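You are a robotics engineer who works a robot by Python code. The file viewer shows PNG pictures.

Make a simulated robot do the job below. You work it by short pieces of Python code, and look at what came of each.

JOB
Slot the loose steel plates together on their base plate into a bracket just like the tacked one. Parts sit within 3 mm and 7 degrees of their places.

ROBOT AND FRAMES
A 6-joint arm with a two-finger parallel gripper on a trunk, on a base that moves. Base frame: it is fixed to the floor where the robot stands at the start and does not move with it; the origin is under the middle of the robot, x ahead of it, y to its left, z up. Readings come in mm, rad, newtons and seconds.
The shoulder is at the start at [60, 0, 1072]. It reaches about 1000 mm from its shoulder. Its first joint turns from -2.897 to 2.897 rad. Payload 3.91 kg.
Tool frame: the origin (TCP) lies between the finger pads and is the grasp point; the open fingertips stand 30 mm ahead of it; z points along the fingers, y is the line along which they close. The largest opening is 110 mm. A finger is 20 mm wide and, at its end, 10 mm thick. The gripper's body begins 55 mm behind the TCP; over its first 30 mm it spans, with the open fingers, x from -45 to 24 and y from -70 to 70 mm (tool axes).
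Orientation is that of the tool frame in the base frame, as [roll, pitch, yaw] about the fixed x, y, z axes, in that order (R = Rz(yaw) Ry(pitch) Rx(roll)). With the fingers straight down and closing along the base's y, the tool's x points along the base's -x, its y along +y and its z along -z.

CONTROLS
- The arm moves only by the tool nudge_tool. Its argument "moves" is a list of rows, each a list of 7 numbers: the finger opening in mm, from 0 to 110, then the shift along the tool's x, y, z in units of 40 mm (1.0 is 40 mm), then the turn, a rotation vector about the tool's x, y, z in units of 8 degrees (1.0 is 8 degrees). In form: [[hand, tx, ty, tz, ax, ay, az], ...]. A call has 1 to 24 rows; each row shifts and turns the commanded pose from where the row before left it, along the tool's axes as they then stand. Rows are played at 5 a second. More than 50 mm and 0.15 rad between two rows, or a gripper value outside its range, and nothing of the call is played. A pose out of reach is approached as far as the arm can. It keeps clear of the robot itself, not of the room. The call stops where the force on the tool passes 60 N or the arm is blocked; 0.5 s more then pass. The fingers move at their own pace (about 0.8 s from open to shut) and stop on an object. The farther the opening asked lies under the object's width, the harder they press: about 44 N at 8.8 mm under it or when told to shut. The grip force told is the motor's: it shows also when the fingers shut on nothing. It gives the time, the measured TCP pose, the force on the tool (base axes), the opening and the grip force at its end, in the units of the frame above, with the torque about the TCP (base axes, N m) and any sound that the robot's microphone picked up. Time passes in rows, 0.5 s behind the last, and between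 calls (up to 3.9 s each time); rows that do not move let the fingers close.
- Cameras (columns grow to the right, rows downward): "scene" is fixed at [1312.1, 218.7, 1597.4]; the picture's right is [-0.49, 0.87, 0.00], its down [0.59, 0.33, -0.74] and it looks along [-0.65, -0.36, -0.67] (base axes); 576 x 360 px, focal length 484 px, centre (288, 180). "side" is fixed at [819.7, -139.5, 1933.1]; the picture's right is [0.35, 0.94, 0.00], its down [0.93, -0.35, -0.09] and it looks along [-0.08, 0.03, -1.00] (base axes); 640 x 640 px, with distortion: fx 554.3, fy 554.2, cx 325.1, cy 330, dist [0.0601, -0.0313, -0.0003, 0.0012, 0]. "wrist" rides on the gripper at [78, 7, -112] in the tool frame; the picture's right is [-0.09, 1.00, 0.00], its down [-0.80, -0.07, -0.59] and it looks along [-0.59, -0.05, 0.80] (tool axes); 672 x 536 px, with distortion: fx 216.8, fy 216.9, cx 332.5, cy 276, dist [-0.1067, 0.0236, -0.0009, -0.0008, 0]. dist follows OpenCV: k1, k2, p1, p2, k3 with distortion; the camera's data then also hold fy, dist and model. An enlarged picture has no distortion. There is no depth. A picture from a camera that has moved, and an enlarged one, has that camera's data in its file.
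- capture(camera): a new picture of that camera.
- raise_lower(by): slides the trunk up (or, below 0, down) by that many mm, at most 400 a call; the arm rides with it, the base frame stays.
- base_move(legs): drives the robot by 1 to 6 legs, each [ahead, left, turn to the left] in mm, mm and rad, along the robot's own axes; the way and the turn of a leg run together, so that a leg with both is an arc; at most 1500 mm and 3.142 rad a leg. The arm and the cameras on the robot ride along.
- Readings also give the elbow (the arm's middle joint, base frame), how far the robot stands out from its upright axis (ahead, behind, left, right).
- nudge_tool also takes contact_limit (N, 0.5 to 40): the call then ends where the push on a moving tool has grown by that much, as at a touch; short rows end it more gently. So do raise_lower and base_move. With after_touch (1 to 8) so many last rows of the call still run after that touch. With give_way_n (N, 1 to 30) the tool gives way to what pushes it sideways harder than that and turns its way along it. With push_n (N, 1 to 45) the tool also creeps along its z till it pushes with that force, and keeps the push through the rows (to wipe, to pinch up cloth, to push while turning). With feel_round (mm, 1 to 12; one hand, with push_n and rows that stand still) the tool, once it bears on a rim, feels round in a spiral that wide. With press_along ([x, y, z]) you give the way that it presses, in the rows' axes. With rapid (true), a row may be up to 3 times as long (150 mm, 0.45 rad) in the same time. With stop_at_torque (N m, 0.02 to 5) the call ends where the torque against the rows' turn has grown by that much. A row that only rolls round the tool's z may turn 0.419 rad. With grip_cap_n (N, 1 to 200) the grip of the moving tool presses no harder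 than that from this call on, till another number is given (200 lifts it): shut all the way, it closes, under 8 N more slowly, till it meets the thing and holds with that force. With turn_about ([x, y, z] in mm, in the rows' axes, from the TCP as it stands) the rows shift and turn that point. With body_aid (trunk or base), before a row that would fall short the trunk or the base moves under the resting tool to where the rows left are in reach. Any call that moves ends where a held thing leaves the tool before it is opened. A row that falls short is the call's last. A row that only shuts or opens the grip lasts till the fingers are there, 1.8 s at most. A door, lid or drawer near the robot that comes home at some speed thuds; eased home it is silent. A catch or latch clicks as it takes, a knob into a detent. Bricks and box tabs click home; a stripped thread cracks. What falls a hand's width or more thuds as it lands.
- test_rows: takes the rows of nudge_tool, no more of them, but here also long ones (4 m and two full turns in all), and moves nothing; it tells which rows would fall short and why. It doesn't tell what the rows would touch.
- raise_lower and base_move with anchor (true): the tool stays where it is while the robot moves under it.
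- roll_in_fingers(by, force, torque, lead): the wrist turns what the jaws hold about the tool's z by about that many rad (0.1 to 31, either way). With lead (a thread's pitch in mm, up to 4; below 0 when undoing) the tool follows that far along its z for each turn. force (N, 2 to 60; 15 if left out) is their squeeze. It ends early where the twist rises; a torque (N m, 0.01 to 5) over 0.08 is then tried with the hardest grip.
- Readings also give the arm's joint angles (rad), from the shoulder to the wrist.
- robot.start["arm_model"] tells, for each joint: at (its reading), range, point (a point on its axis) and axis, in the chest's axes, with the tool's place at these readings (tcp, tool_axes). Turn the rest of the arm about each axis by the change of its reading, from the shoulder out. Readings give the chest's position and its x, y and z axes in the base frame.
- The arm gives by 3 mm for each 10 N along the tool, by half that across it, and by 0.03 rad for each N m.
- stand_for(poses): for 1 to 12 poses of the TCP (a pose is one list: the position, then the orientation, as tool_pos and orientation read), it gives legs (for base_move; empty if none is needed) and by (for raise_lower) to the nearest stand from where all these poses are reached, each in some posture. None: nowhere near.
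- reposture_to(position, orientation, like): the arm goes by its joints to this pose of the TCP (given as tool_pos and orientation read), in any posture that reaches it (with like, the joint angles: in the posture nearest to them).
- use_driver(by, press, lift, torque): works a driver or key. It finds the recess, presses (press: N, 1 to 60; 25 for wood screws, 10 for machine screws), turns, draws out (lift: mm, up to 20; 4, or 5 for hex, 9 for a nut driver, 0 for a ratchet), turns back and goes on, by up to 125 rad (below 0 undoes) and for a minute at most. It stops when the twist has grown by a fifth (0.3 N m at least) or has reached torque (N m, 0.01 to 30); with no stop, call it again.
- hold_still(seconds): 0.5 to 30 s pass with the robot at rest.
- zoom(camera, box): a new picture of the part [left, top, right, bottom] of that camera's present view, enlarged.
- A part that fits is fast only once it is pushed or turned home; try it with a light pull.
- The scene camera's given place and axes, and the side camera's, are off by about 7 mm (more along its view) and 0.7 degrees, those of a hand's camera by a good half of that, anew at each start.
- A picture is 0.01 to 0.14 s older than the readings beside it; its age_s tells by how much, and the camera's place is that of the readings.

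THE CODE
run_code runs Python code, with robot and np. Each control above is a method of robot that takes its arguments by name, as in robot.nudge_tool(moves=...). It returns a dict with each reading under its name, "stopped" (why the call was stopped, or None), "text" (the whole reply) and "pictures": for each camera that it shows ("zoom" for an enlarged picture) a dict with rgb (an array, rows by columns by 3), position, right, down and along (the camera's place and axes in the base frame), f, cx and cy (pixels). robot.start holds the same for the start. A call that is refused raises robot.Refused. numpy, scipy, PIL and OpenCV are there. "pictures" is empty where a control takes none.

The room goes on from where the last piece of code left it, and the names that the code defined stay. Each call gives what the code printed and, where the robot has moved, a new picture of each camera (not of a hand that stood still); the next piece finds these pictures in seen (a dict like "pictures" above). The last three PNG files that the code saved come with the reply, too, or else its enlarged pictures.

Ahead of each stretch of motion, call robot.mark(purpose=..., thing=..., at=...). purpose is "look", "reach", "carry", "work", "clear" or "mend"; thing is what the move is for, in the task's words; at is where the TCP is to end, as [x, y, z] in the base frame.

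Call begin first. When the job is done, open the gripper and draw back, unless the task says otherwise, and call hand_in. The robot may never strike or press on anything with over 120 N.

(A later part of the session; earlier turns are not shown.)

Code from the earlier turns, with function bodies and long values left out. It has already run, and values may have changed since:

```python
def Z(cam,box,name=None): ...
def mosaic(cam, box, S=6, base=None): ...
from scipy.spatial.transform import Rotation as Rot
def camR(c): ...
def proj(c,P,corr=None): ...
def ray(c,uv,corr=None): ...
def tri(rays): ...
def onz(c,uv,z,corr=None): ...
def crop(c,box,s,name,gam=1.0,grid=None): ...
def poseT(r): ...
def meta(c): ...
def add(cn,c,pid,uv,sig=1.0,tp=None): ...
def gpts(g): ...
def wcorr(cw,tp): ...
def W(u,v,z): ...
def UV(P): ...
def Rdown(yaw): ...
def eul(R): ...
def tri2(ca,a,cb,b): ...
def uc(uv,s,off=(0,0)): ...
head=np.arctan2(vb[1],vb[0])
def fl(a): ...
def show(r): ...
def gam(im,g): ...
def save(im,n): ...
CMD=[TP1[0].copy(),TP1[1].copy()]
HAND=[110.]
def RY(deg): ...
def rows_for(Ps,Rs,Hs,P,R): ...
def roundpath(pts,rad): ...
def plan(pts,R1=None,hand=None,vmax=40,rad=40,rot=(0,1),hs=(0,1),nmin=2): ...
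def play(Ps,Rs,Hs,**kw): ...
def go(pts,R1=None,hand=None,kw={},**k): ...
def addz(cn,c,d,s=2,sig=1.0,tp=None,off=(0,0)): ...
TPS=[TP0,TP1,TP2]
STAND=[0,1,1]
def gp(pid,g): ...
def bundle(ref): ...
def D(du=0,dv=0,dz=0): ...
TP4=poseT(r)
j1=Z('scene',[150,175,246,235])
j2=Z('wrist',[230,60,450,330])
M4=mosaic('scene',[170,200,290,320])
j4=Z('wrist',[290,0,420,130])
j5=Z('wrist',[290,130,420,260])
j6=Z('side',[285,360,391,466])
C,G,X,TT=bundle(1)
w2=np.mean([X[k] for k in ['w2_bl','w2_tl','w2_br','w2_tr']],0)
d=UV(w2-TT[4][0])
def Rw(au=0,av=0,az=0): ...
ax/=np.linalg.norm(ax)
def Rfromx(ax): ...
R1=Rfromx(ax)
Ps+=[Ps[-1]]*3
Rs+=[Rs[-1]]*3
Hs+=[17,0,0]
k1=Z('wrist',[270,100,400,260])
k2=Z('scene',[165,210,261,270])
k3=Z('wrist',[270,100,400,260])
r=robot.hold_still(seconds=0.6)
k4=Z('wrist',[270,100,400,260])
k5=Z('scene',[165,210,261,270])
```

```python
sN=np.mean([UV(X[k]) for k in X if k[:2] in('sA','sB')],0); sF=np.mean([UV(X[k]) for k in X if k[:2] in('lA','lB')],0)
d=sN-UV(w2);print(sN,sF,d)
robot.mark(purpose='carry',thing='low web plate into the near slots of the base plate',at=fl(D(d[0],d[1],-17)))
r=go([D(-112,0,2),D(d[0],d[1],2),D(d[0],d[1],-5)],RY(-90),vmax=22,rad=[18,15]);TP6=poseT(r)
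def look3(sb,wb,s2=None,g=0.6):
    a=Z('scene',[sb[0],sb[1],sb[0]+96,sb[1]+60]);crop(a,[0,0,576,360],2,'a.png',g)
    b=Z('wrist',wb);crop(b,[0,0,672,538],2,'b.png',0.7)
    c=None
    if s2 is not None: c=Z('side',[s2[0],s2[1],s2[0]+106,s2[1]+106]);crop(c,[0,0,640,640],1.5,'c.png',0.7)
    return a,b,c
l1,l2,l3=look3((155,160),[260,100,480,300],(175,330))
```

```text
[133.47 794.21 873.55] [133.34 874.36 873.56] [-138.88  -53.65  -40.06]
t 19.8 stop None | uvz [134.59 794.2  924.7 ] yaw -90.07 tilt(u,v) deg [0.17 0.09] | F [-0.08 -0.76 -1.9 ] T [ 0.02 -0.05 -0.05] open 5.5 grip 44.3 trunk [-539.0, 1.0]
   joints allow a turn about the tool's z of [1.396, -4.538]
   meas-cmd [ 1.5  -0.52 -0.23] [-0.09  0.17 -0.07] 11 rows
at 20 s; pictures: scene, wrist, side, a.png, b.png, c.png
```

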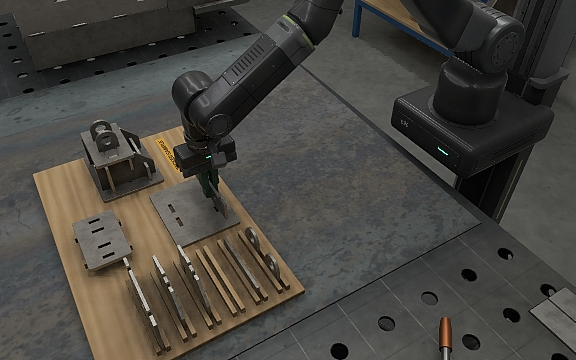

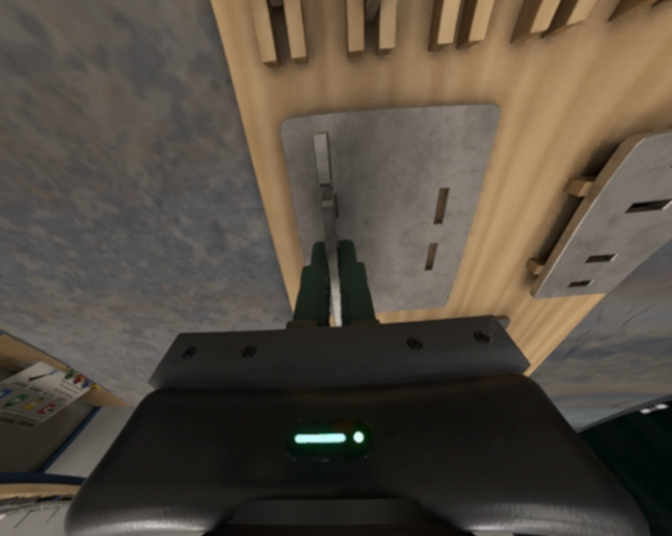

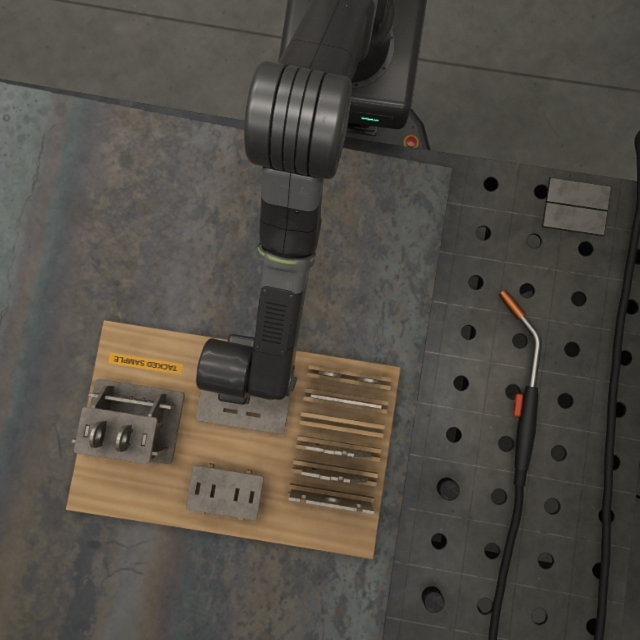

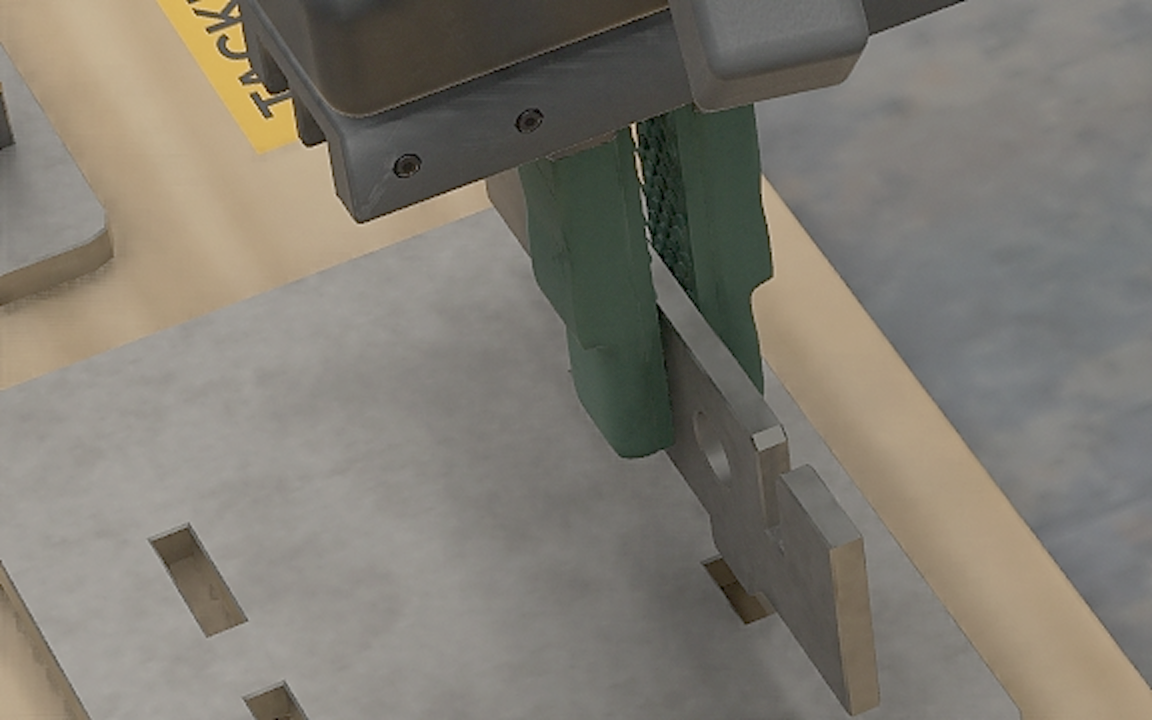

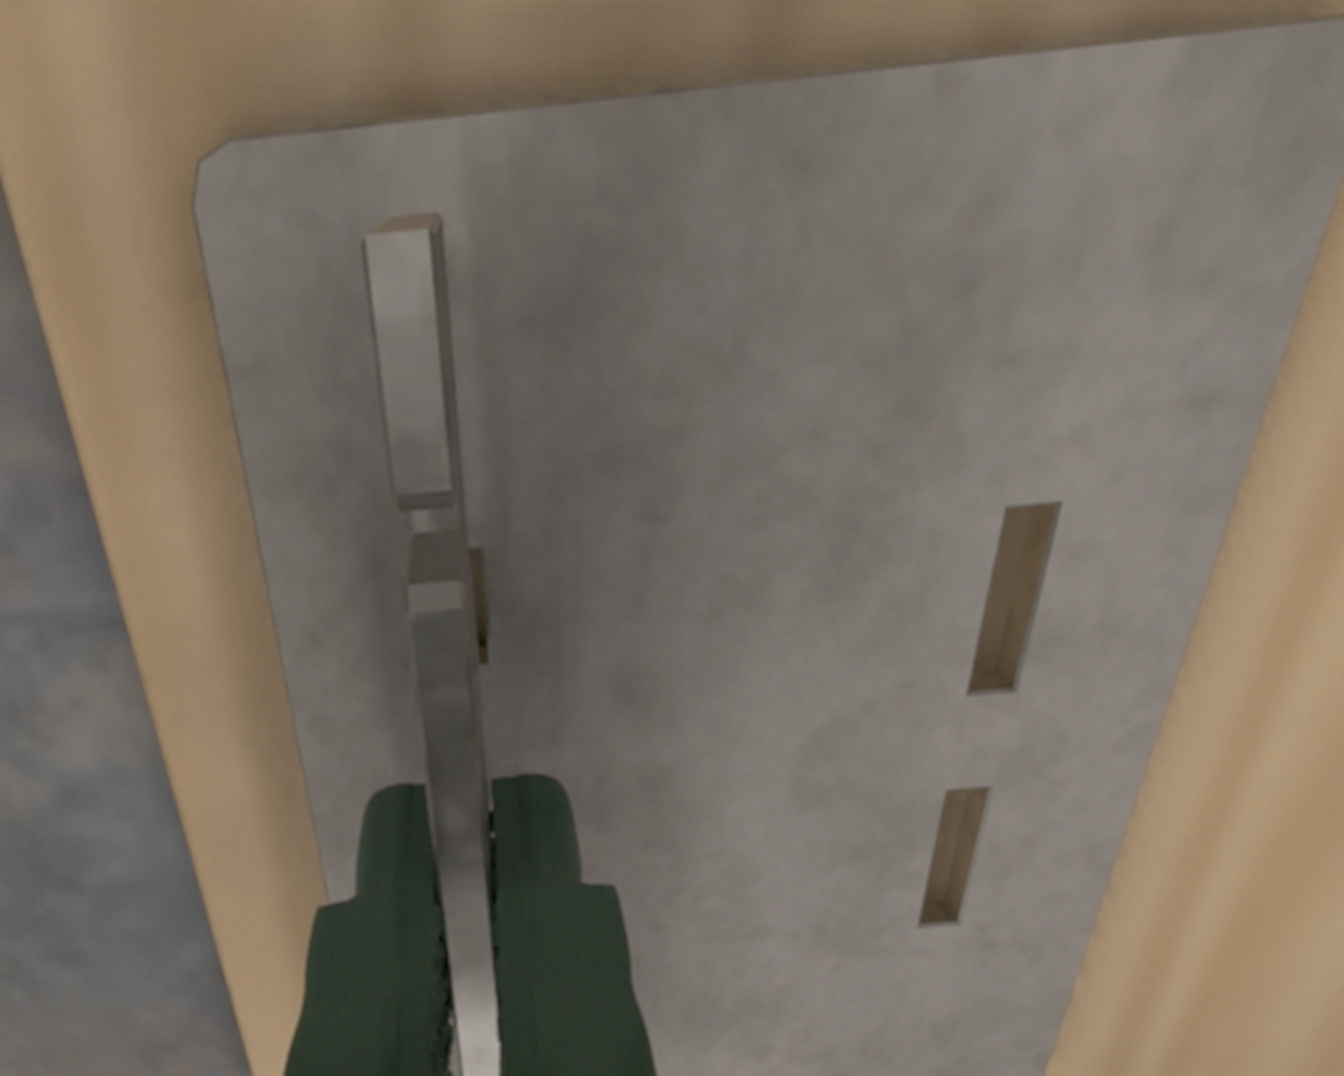

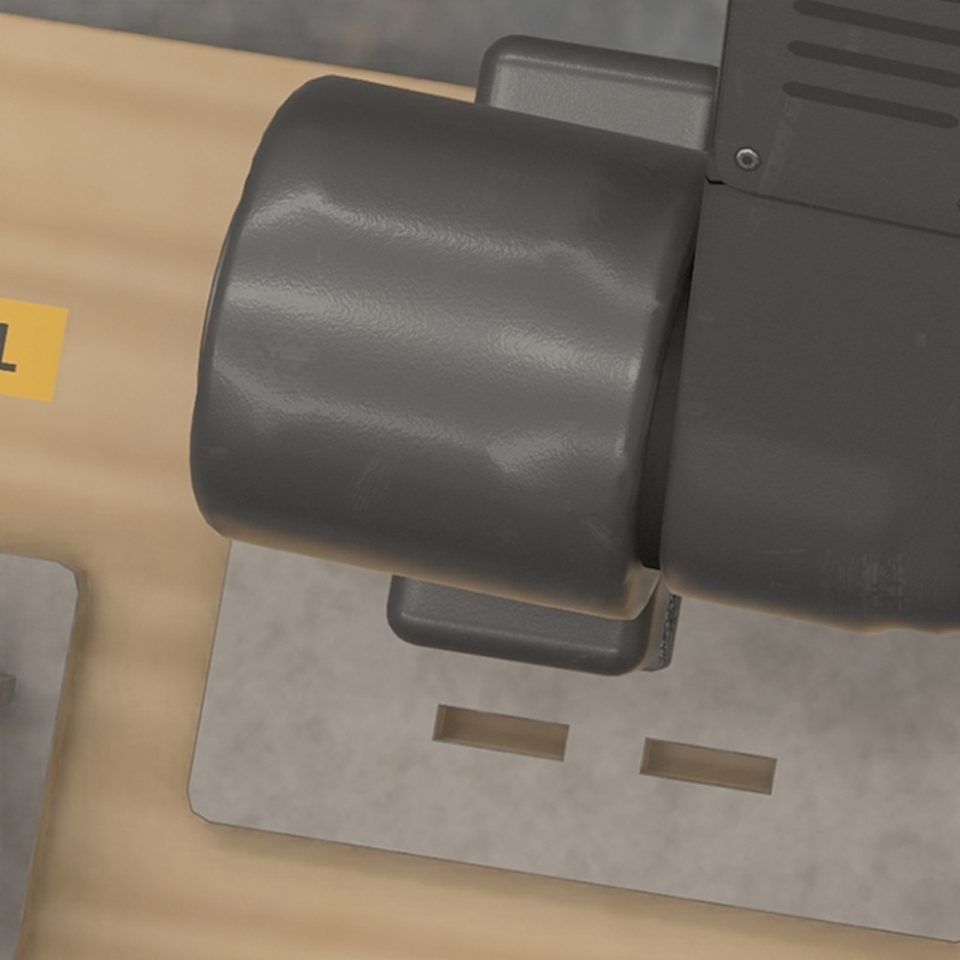

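```python
addz('scene',l1,{'gH':(407,166),'gG':(528,121)},tp=TP6)
addz('scene',l1,{'w3_tr':(862,537),'w3_br':(833,548),'w3_tb':(879,705),'w3_bb':(852,716),'w3_tn':(779,426),'w3_bn':(752,436)})
addz('wrist',l2,{'w3_tr':(366,236),'w3_br':(429,230),'w3_tb':(392,217),'w3_bb':(438,213),'w3_tn':(413,613),'w3_bn':(462,608),'sB_br':(484,547),'sB_bl':(489,664),'lB_tr':(1005,506),'lB_br':(1063,501),'lB_tl':(966,696),'lB_bl':(1017,692),'lA_tr':(945,790),'lA_br':(991,786),'lA_tl':(918,927),'lA_bl':(959,924)},tp=TP6)
TPS.append(TP6);STAND.append(1)
C,G,X,TT=bundle(1)
for k in X:
    if k[:2]=='w3': print(k,UV(X[k]),TT[-1][1].T@(X[k]-TT[-1][0]))
sN=np.mean([UV(X[k]) for k in X if k[:2] in('sA','sB')],0); sF=np.mean([UV(X[k]) for k in X if k[:2] in('lA','lB')],0)
print(sN,sF,UV(TT[-1][0]),UV(TT[-1][0]+TT[-1][1]@[0,0,46]));print(np.degrees(UV(TT[-1][1].T)))
for s in('sA','sB','lA','lB'): print(s,np.mean([UV(X[k]) for k in X if k[:2]==s],0))
```

```text
side wl_bl None [-0.41 -1.96]
scene lab1 None [-2.02  1.18]
wrist wl_bl 1 [2.52 1.96]
wrist gt+-6 3 [ 2.28 -0.72]
cost 81.82507586639417 375
[  1.85  -1.05   2.76  -4.06  -3.51  -2.64   0.98  -3.97   1.96   7.54  -0.54  -1.04   0.47  -2.35   8.04  -0.65  -4.65  -2.52  23.04  46.02  25.32 -64.84
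   9.23   1.36]
[1.62 1.39 2.44 1.28 1.49 1.97 1.63 1.54 1.76 0.9  1.15 1.97 0.4  0.18 0.54 1.19 1.97 1.61 0.38 0.15 0.12 0.5  0.23 0.14]
[-0.51  0.07  0.87 -0.   -0.    0.  ] [1.9  1.94 2.96 0.01 0.01 0.01]
vis-read [-0.18 -0.98 -0.08] [-0.05 -0.01  0.1 ]
vis-read [0.71 1.28 0.71] [-0.09 -0.04  0.06]
vis-read [-0.11 -0.11  0.09] [-0.01 -0.07  0.08]
vis-read [-0.14 -0.05 -1.38] [ 0.01 -0.01  0.01]
vis-read [ 0.43 -0.3  -0.7 ] [-0.03 -0.07  0.07]
vis-read [ 1.2  -1.01  0.51] [-0.   -0.07 -0.08]
w3_bb [210.49 796.16 887.43] [74.64  2.7  37.92]
w3_bn [180.23 796.02 927.2 ] [44.45  2.71 -1.9 ]
w3_br [210.42 796.08 926.7 ] [74.63  2.69 -1.35]
w3_tb [210.58 791.12 887.49] [74.71 -2.33 37.86]
w3_tn [180.08 791.19 926.92] [44.29 -2.12 -1.64]
w3_tr [210.47 790.99 926.56] [74.68 -2.4  -1.22]
[133.63 794.34 874.1 ] [133.58 874.46 874.13] [135.79 793.19 925.21] [135.88 793.27 879.21]
[[ 57.3    0.15   0.11]
 [ -0.15  57.3    0.09]
 [  0.11   0.09 -57.3 ]]
sA [105.55 794.34 874.08]
sB [161.7  794.33 874.13]
lA [111.52 874.4  874.08]
lB [155.64 874.51 874.18]
at 20 s; pictures: none, as the robot has not moved
```

```python
def insert(du,dv,dz,R1=None,pre=3.5,step=1.6,lim=6):
    R1=CMD[1] if R1 is None else R1
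    Ps=[D(du*0.7,dv*0.7,-pre*0.4),D(du,dv,-pre)]
    n=int(np.ceil((-dz-pre)/step))
    Ps+=[D(du,dv,-pre-(-dz-pre)*(i+1)/n) for i in range(n)]
    r=play(Ps,[R1]*len(Ps),[HAND[0]]*len(Ps),contact_limit=lim)
    return r
OFF=TP6[0]-CMD[0]
r=insert(-1.9,0.95,-14.3,Rw(0,0,0.13)@CMD[1],pre=3.5,step=1.4)
TP7=poseT(r)
l1,l2,_=look3((155,165),[260,100,480,300])
```

```text
t 22.4 stop stopped in row 10: the force on the tool changed by as much as was asked; the commanded pose now lies on the row's line, as far along as the tool got | uvz [133.82 793.25 912.9 ] yaw -90.13 tilt(u,v) deg [0.23 0.03] | F [ 1.08 -3.37 -0.1 ] T [0.15 0.29 0.11] open 5.5 grip 44.0 trunk [-539.0, 1.0]
   joints allow a turn about the tool's z of [1.396, -4.538]
   stopped in row 10 the force on the tool changed by as much as was asked; the commanded pose now lies on the row's line, as far along as the tool got
   meas-cmd [ 2.63 -2.41  2.27] [-0.03  0.23 -0.26] 10 rows
time: 22.4
tool_pos: [756.4, -273.9, 912.9]
orientation: [3.141, -0.004, 1.054]
contact_force: [-2.4, 2.6, -0.1]
ft_torque: [0.33, -0.01, 0.11]
opening: 5.5
grasp_force: 44.0
joint angles: [0.061, 1.098, 0.0, 1.075, 0.003, 0.967, 1.52]
elbow: [562.1, -78.7, 1363.2]
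joints allow a turn about the tool's z of: [1.396, -4.538]
trunk travel left (down, up): [-539.0, 1.0]
robot x, y, heading: [207.8, 147.4, -0.503]
stands out: [741.0, 280.0, 280.0, 280.0]
chest position: [208.6, 144.9, 1124.6]
chest axes: [[0.876, -0.4823, -0.0015], [0.4823, 0.876, 0.0001], [0.0013, -0.0009, 1.0]]
stopped in row 10: the force on the tool changed by as much as was asked; the commanded pose now lies on the row's line, as far along as the tool got
at 22 s; pictures: scene, wrist, side, a.png, b.png
```

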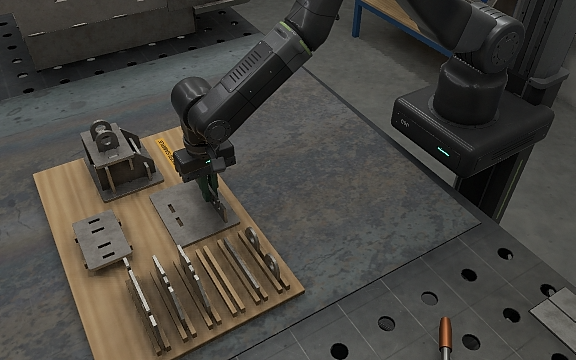

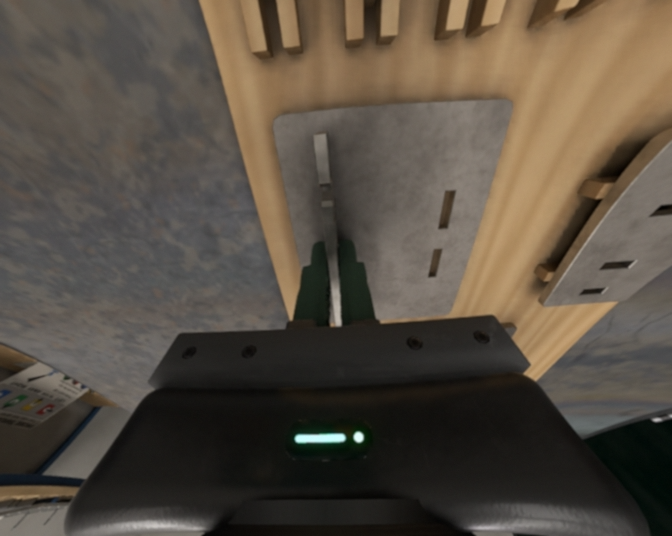

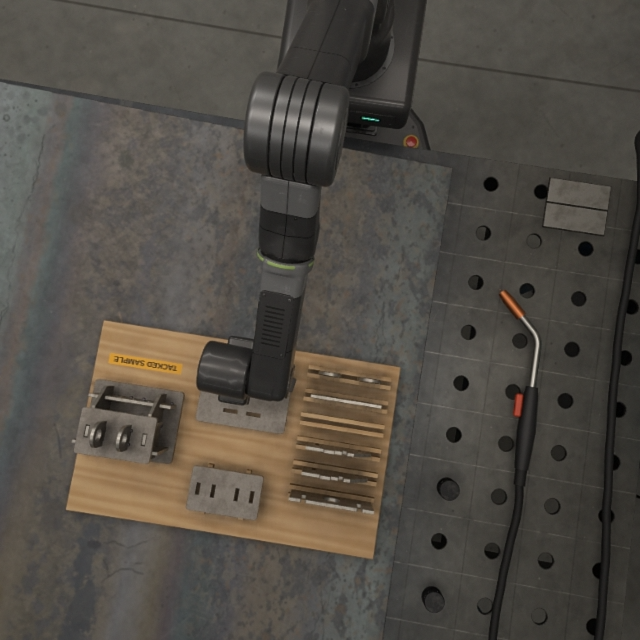

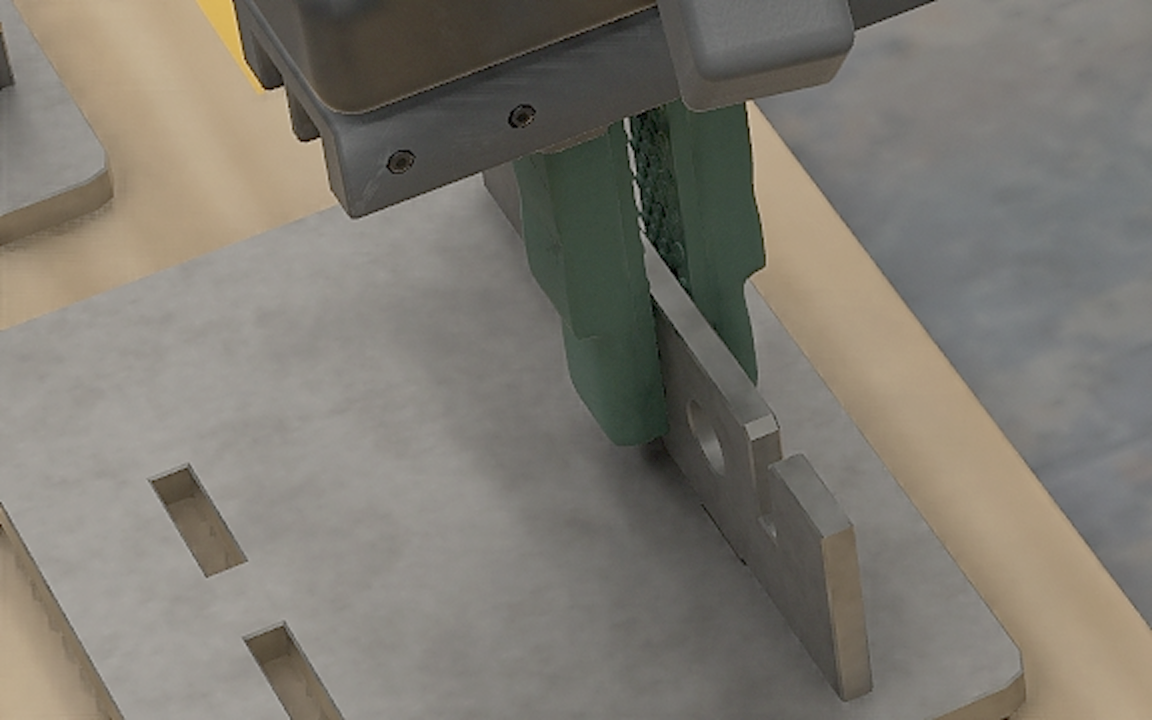

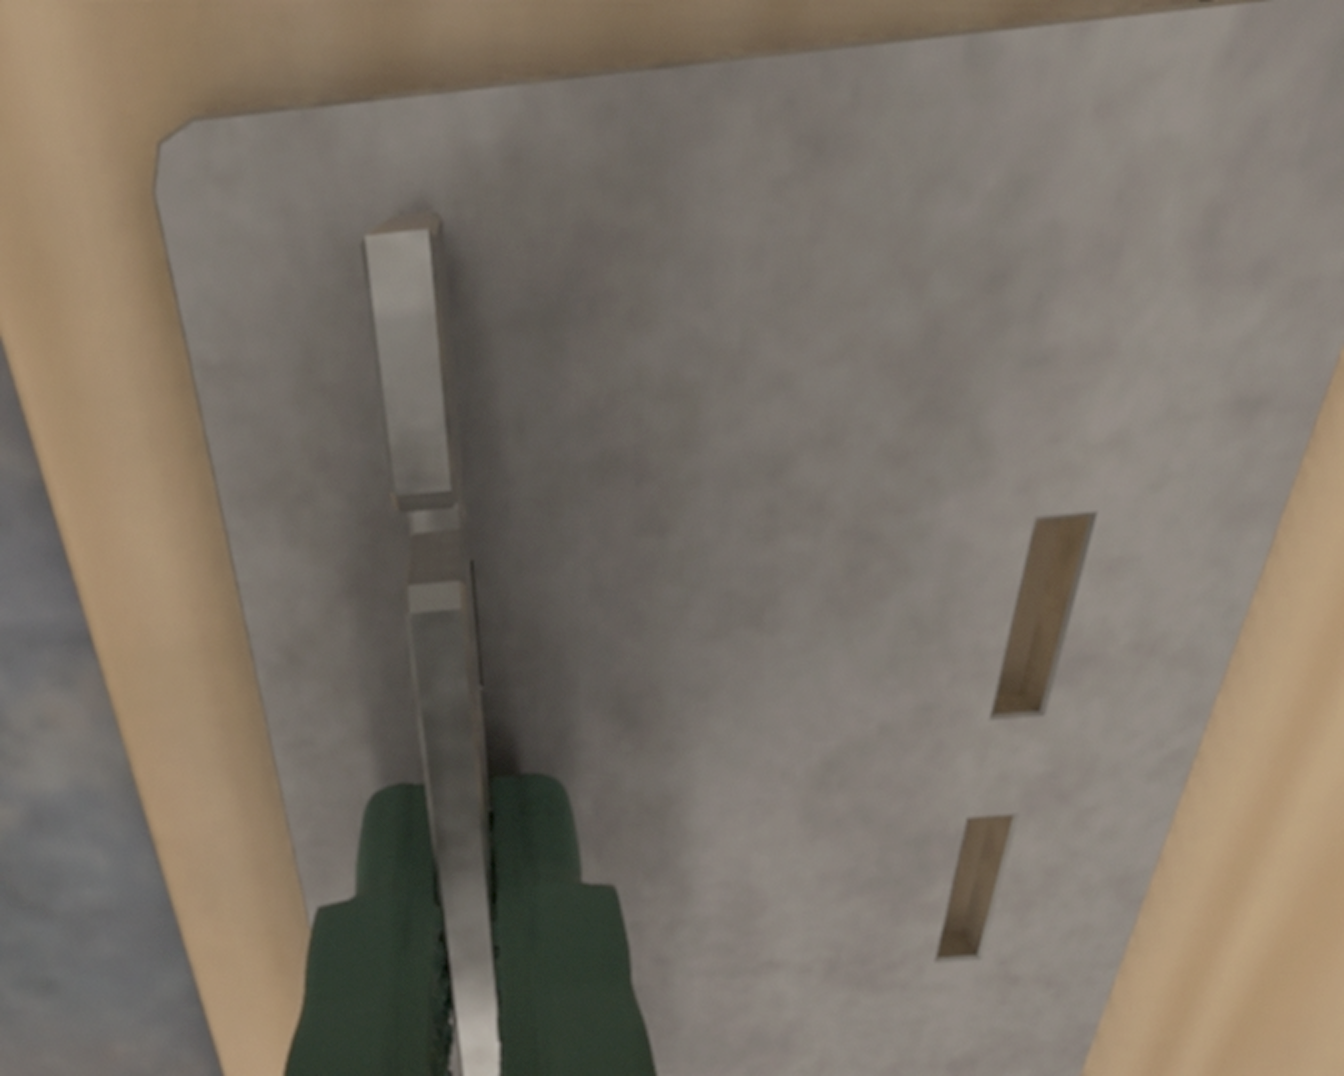

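```python
CMD[0]=CMD[0]+[0,0,2.0]
robot.mark(purpose='clear',thing='low web plate',at=fl(D(0,0,60)))
H=HAND[0];HAND[0]=20.
Ps,Rs,Hs=plan([D(0,0,85),W(324,880,1000)],RY(-90),hand=24,vmax=40,rad=40)
HAND[0]=H
r=play([CMD[0]]*2+Ps,[CMD[1]]*2+Rs,[20,20]+Hs);TP8=poseT(r)
for k in ['p1','p2','p3','p4','f1','sheet','h00']: print(k,X[k])
q1=Z('scene',[385,95,481,155]);q1b=Z('scene',[415,130,511,190]);q2=Z('side',[262,60,368,166])
crop(q1,[0,0,576,360],2,'a.png',0.5);crop(q1b,[0,0,576,360],2,'b.png',0.5);crop(q2,[0,0,640,640],1.5,'c.png',0.55)
```

```text
t 26.6 stop None | uvz [ 325.23  878.84 1000.3 ] yaw -90.13 tilt(u,v) deg [-0.06  0.32] | F [-0.42  0.47  0.4 ] T [-0.01 -0.02 -0.02] open 22.7 grip 0.0 trunk [-539.0, 1.0]
   joints allow a turn about the tool's z of [1.222, -4.712]
   meas-cmd [ 1.23 -1.16  0.3 ] [-0.32 -0.06 -0.13] 12 rows
p1 [169.87 -98.72 859.31]
p2 [170.34 -98.68 833.56]
p3 [169.87  97.65 859.32]
p4 [169.76  97.54 833.55]
f1 [ 81.88 -74.83 893.21]
sheet [518.26 240.04 853.62]
h00 [574.41 300.5  849.07]
at 27 s; pictures: scene, wrist, side, a.png, b.png, c.png
```

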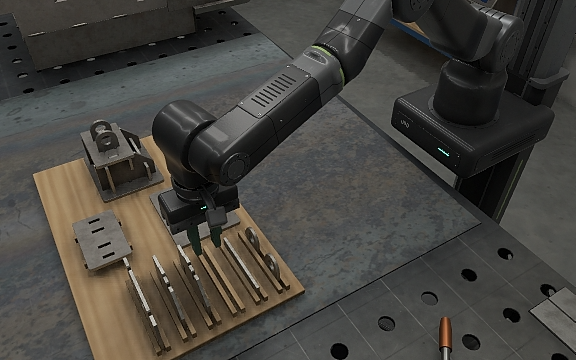

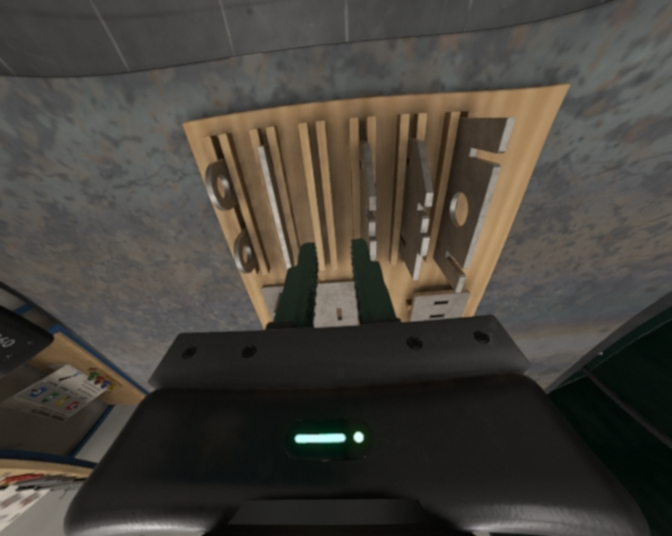

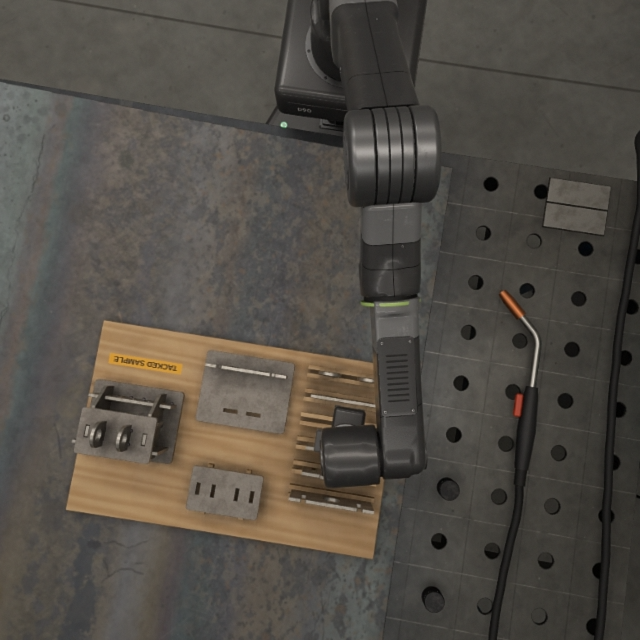

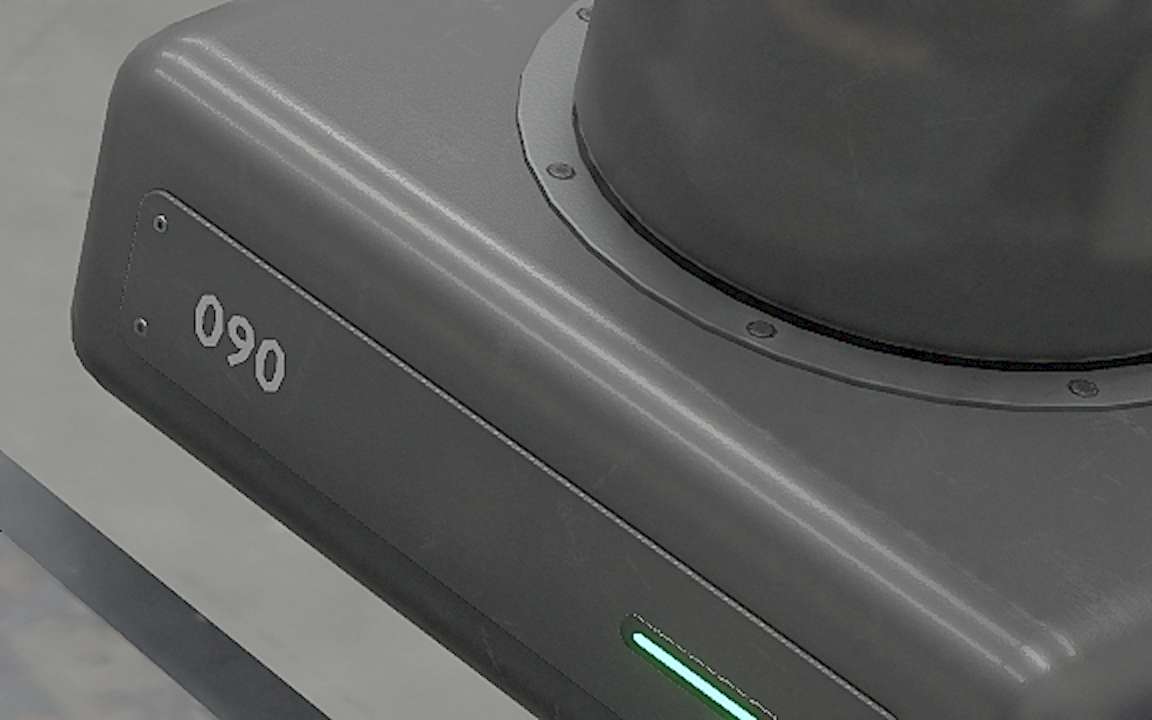

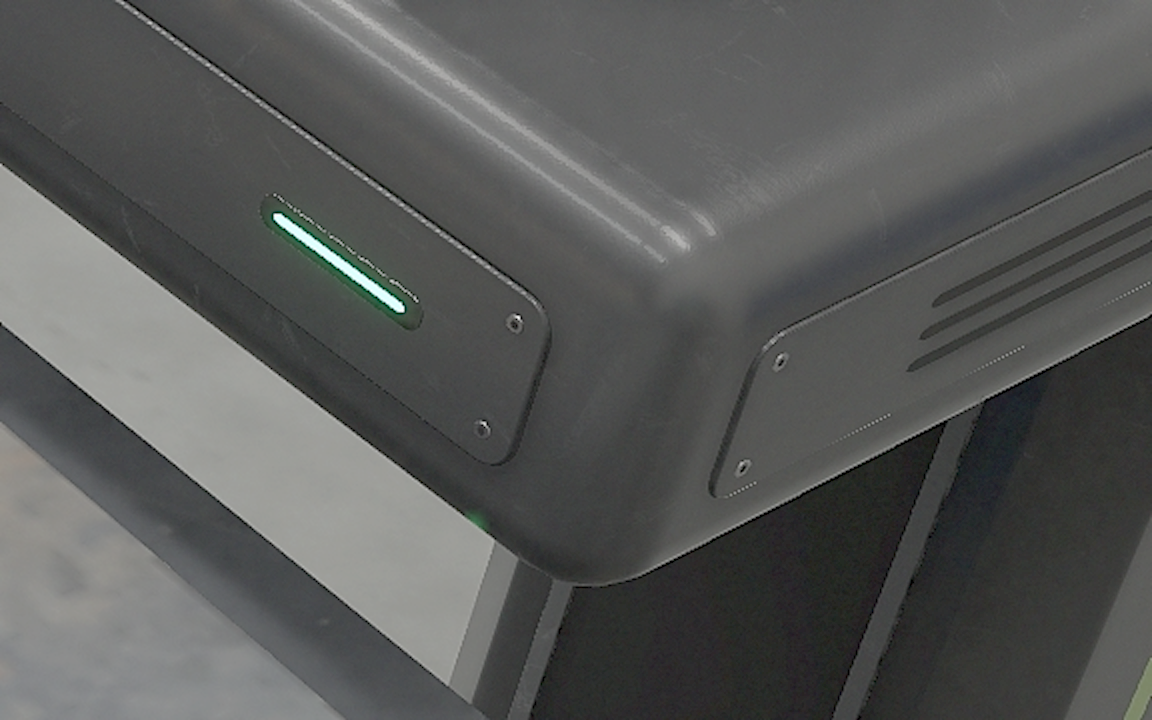

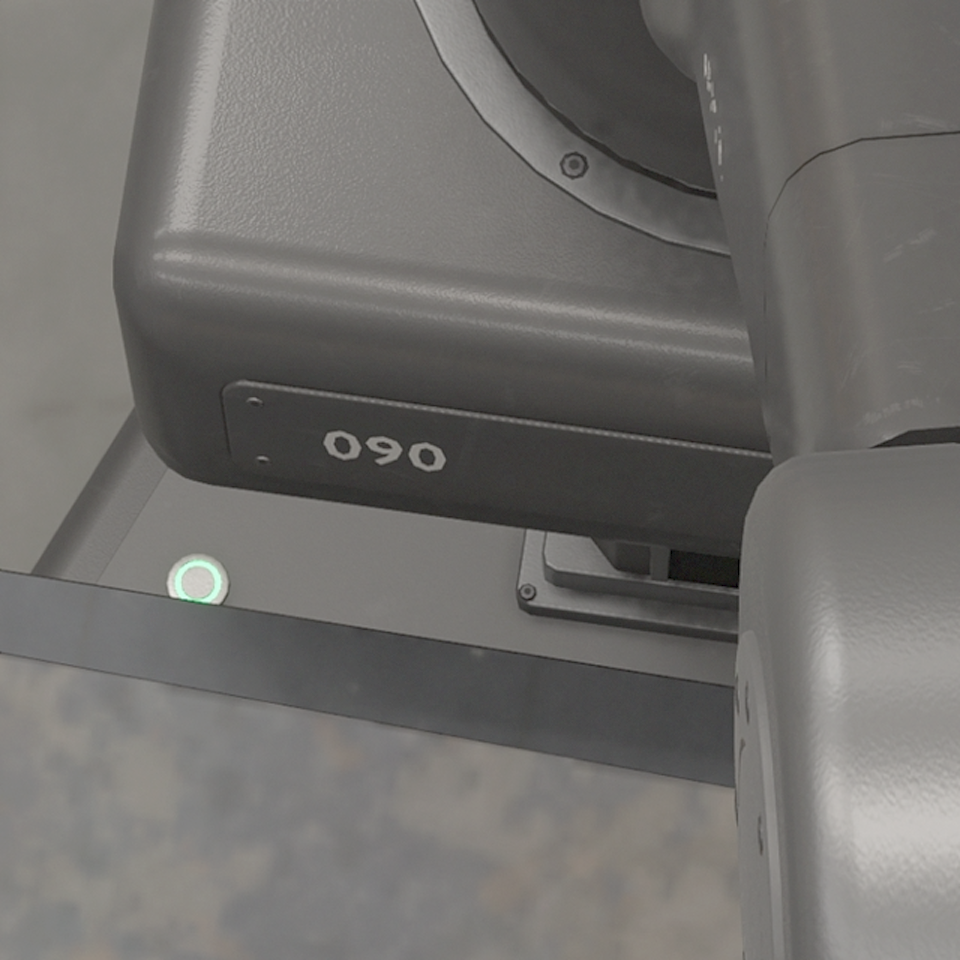

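```python
def T2(ca,a,sa,cb,b,sb):
    P,e=tri([ray(ca,uc(a,sa),C['side']),ray(cb,uc(b,sb),C['scene'])]);return UV(P),round(e[0]*2,2)
a1=T2(q2,(254,401),1.5,q1,(161,223),2);a2=T2(q2,(263,460),1.5,q1,(141,326),2);a3=T2(q2,(573,165),1.5,q1,(561,171),2);print(a1,a2,a3)
def line_plane(c,a,b,s,cn):
    p,d1=ray(c,uc(a,s),C[cn]);_,d2=ray(c,uc(b,s),C[cn]);n=np.cross(d1,d2);n/=np.linalg.norm(n);n=UV(n);n*=np.sign(n[2]);return n,n@UV(p)
def meet(A,B,u,r=0):
    M=np.array([A[0][1:],B[0][1:]]);return np.linalg.solve(M,[A[1]+r-A[0][0]*u,B[1]+r-B[0][0]*u])
print('table edge',meet(line_plane(q2,(0,571),(733,686),1.5,'side'),line_plane(q1b,(0,322),(485,718),2,'scene'),220))
print('sheet edge',meet(line_plane(q2,(0,653),(733,787),1.5,'side'),line_plane(q1b,(0,420),(348,718),2,'scene'),220))
A=line_plane(q2,(210,484),(738,557),1.5,'side');B=line_plane(q1,(110,393),(538,718),2,'scene');B2=line_plane(q1b,(660,568),(1150,316),2,'scene')
for rr in(10,12,15,18,20,22):
    cc=meet(A,B,180,rr);print(rr,'front',cc[0]+rr,'bottom',cc[1]-rr)
p,dd=ray(q1b,uc((743,468),2),C['scene']);print(UV(onz(q1b,uc((743,468),2),a2[0][2],C['scene'])),UV(onz(q1b,uc((483,429),2),a2[0][2],C['scene'])))
q3=Z('side',[192,335,298,441]);crop(q3,[0,0,640,640],2,'a.png',0.8)
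```

```text
(array([131.66, 282.56, 912.33]), np.float64(0.11)) (array([131.92, 282.77, 886.59]), np.float64(0.23)) (array([193.03, 239.14, 945.8 ]), np.float64(0.03))
table edge [300.   849.13]
sheet edge [324.29 853.64]
10 front 278.52499111089384 bottom 856.8050492882669
12 front 278.8743573021517 bottom 855.9928503045033
15 front 279.3984065890385 bottom 854.7745518288581
18 front 279.9224558759254 bottom 853.5562533532129
20 front 280.27182206718317 bottom 852.7440543694493
22 front 280.62118825844107 bottom 851.9318553856858
[361.51 246.91 886.59] [328.34 280.42 886.59]
at 27 s; pictures: a.png
```

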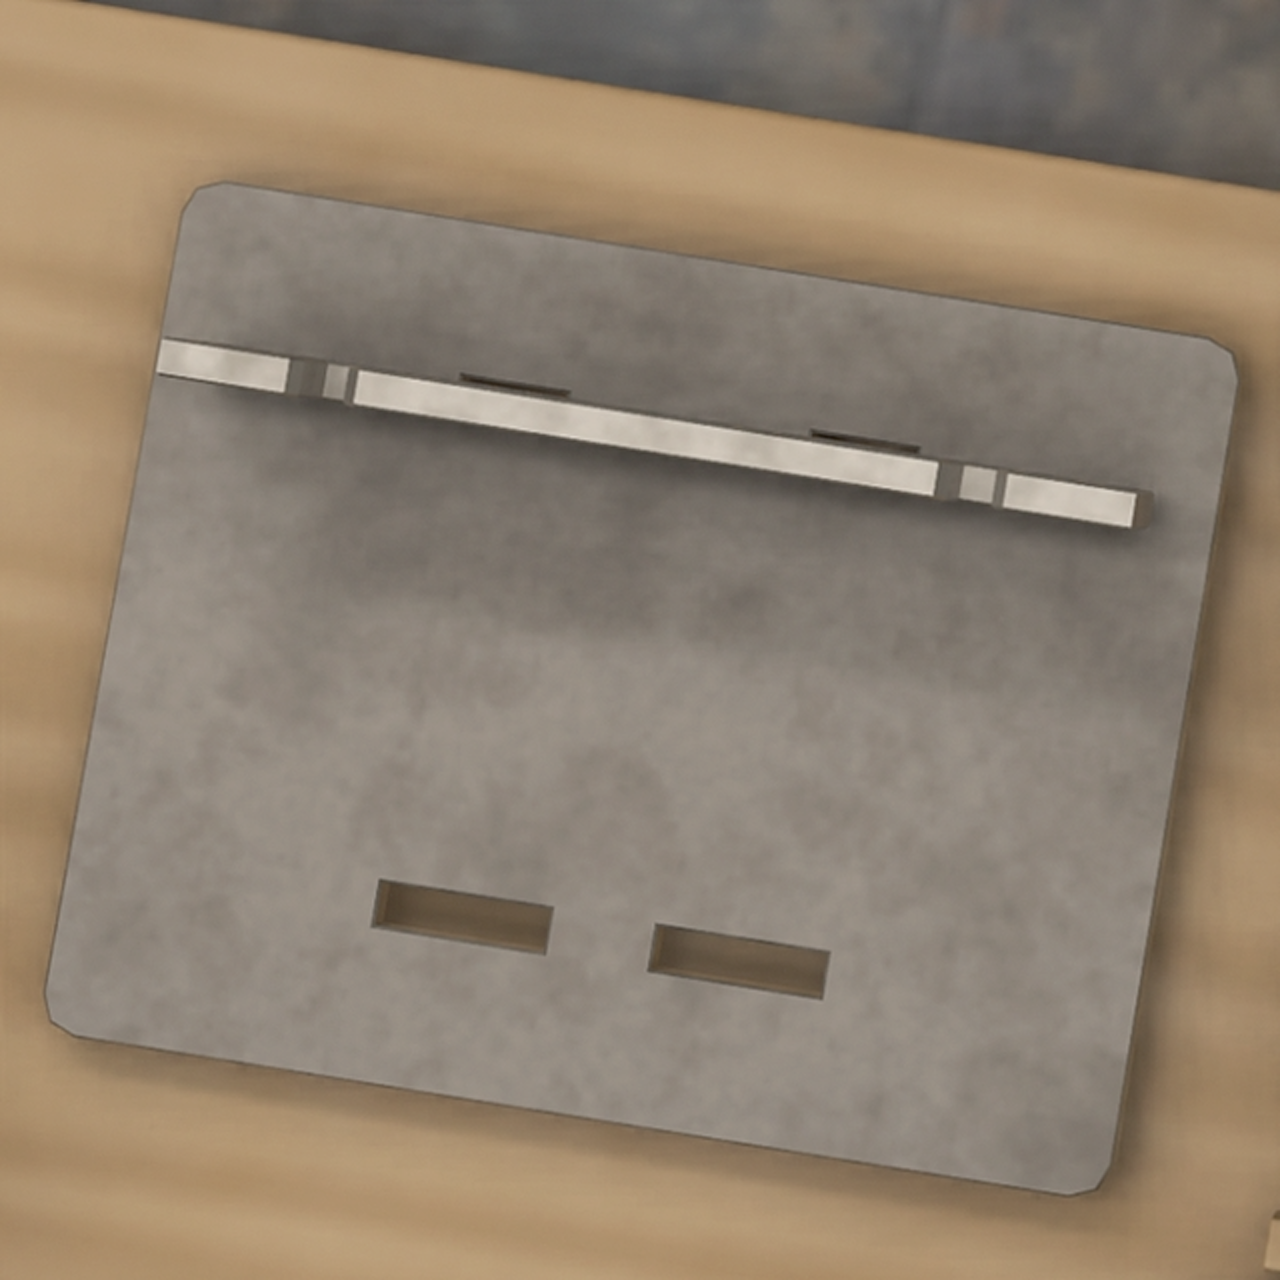

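```python
for uv in((0,653),(733,787)): print('sheet',UV(onz(q2,uc(uv,1.5),853.6,C['side'])))
print(UV(X['sheet']))
wt=np.mean([UV(X[k]) for k in X if k[:2]=='wt'],0);print(wt)
robot.mark(purpose='reach',thing='tall web plate with one hole',at=fl(W(*wt)))
th=-0.044; V=np.array([[np.sin(th),-(1-np.cos(th))],[1-np.cos(th),np.sin(th)]])/th
h0=r['robot x, y, heading'][2]; b0=np.array(r['robot x, y, heading'])
dw=Rot.from_euler('z',-h0).as_matrix()@W(30,39,0)
al=np.linalg.solve(V,dw[:2]);print(al)
r=robot.base_move(legs=[[float(al[0]),float(al[1]),th]]);show(r);print(r['text'])
b1=np.array(r['robot x, y, heading']);print(UV(np.r_[b1[:2],0]),np.degrees(b1[2]-head))
Rz=Rot.from_euler('z',b1[2]-b0[2]).as_matrix()
CMD[0]=np.r_[b1[:2],0]+Rz@(CMD[0]-np.r_[b0[:2],0]);CMD[1]=Rz@CMD[1];print(UV(CMD[0]))
q1=Z('scene',[385,112,481,172]);q1b=Z('scene',[400,145,496,205]);q2=Z('side',[272,70,378,176])
crop(q1,[0,0,576,360],2,'a.png',0.5);crop(q2,[0,0,640,640],1.5,'c.png',0.55)
```

```text
sheet [ 76.76 319.9  853.6 ]
sheet [242.28 324.95 853.6 ]
[464.01 333.02 853.62]
[ 324.42 1001.95  942.52]
[38.69 30.41]
t 27.9 stop None | uvz [ 319.52  921.58 1001.  ] yaw -92.65 tilt(u,v) deg [-0.17  0.03] | F [-0.19 -0.12 -0.7 ] T [-0.01 -0.    0.03] open 22.7 grip 0.1 trunk [-539.0, 1.0]
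time: 27.9
tool_pos: [959.5, -175.4, 1001.0]
orientation: [3.141, 0.003, 1.01]
contact_force: [-0.2, -0.1, -0.7]
ft_torque: [-0.01, -0.01, 0.03]
opening: 22.7
grasp_force: 0.1
joint angles: [-0.213, 1.155, 0.0, 0.658, -0.002, 1.323, 1.798]
elbow: [657.0, -1.1, 1344.0]
trunk travel left (down, up): [-539.0, 1.0]
robot x, y, heading: [257.3, 147.4, -0.55]
stands out: [828.0, 280.0, 280.0, 280.0]
chest position: [257.8, 151.7, 1124.7]
chest axes: [[0.8535, -0.521, -0.0024], [0.521, 0.8535, -0.0006], [0.0023, -0.0007, 1.0]]
[254.94 151.44   0.  ] -2.031054126445905
[ 312.    926.63 1000.  ]
at 28 s; pictures: scene, wrist, side, a.png, c.png
```

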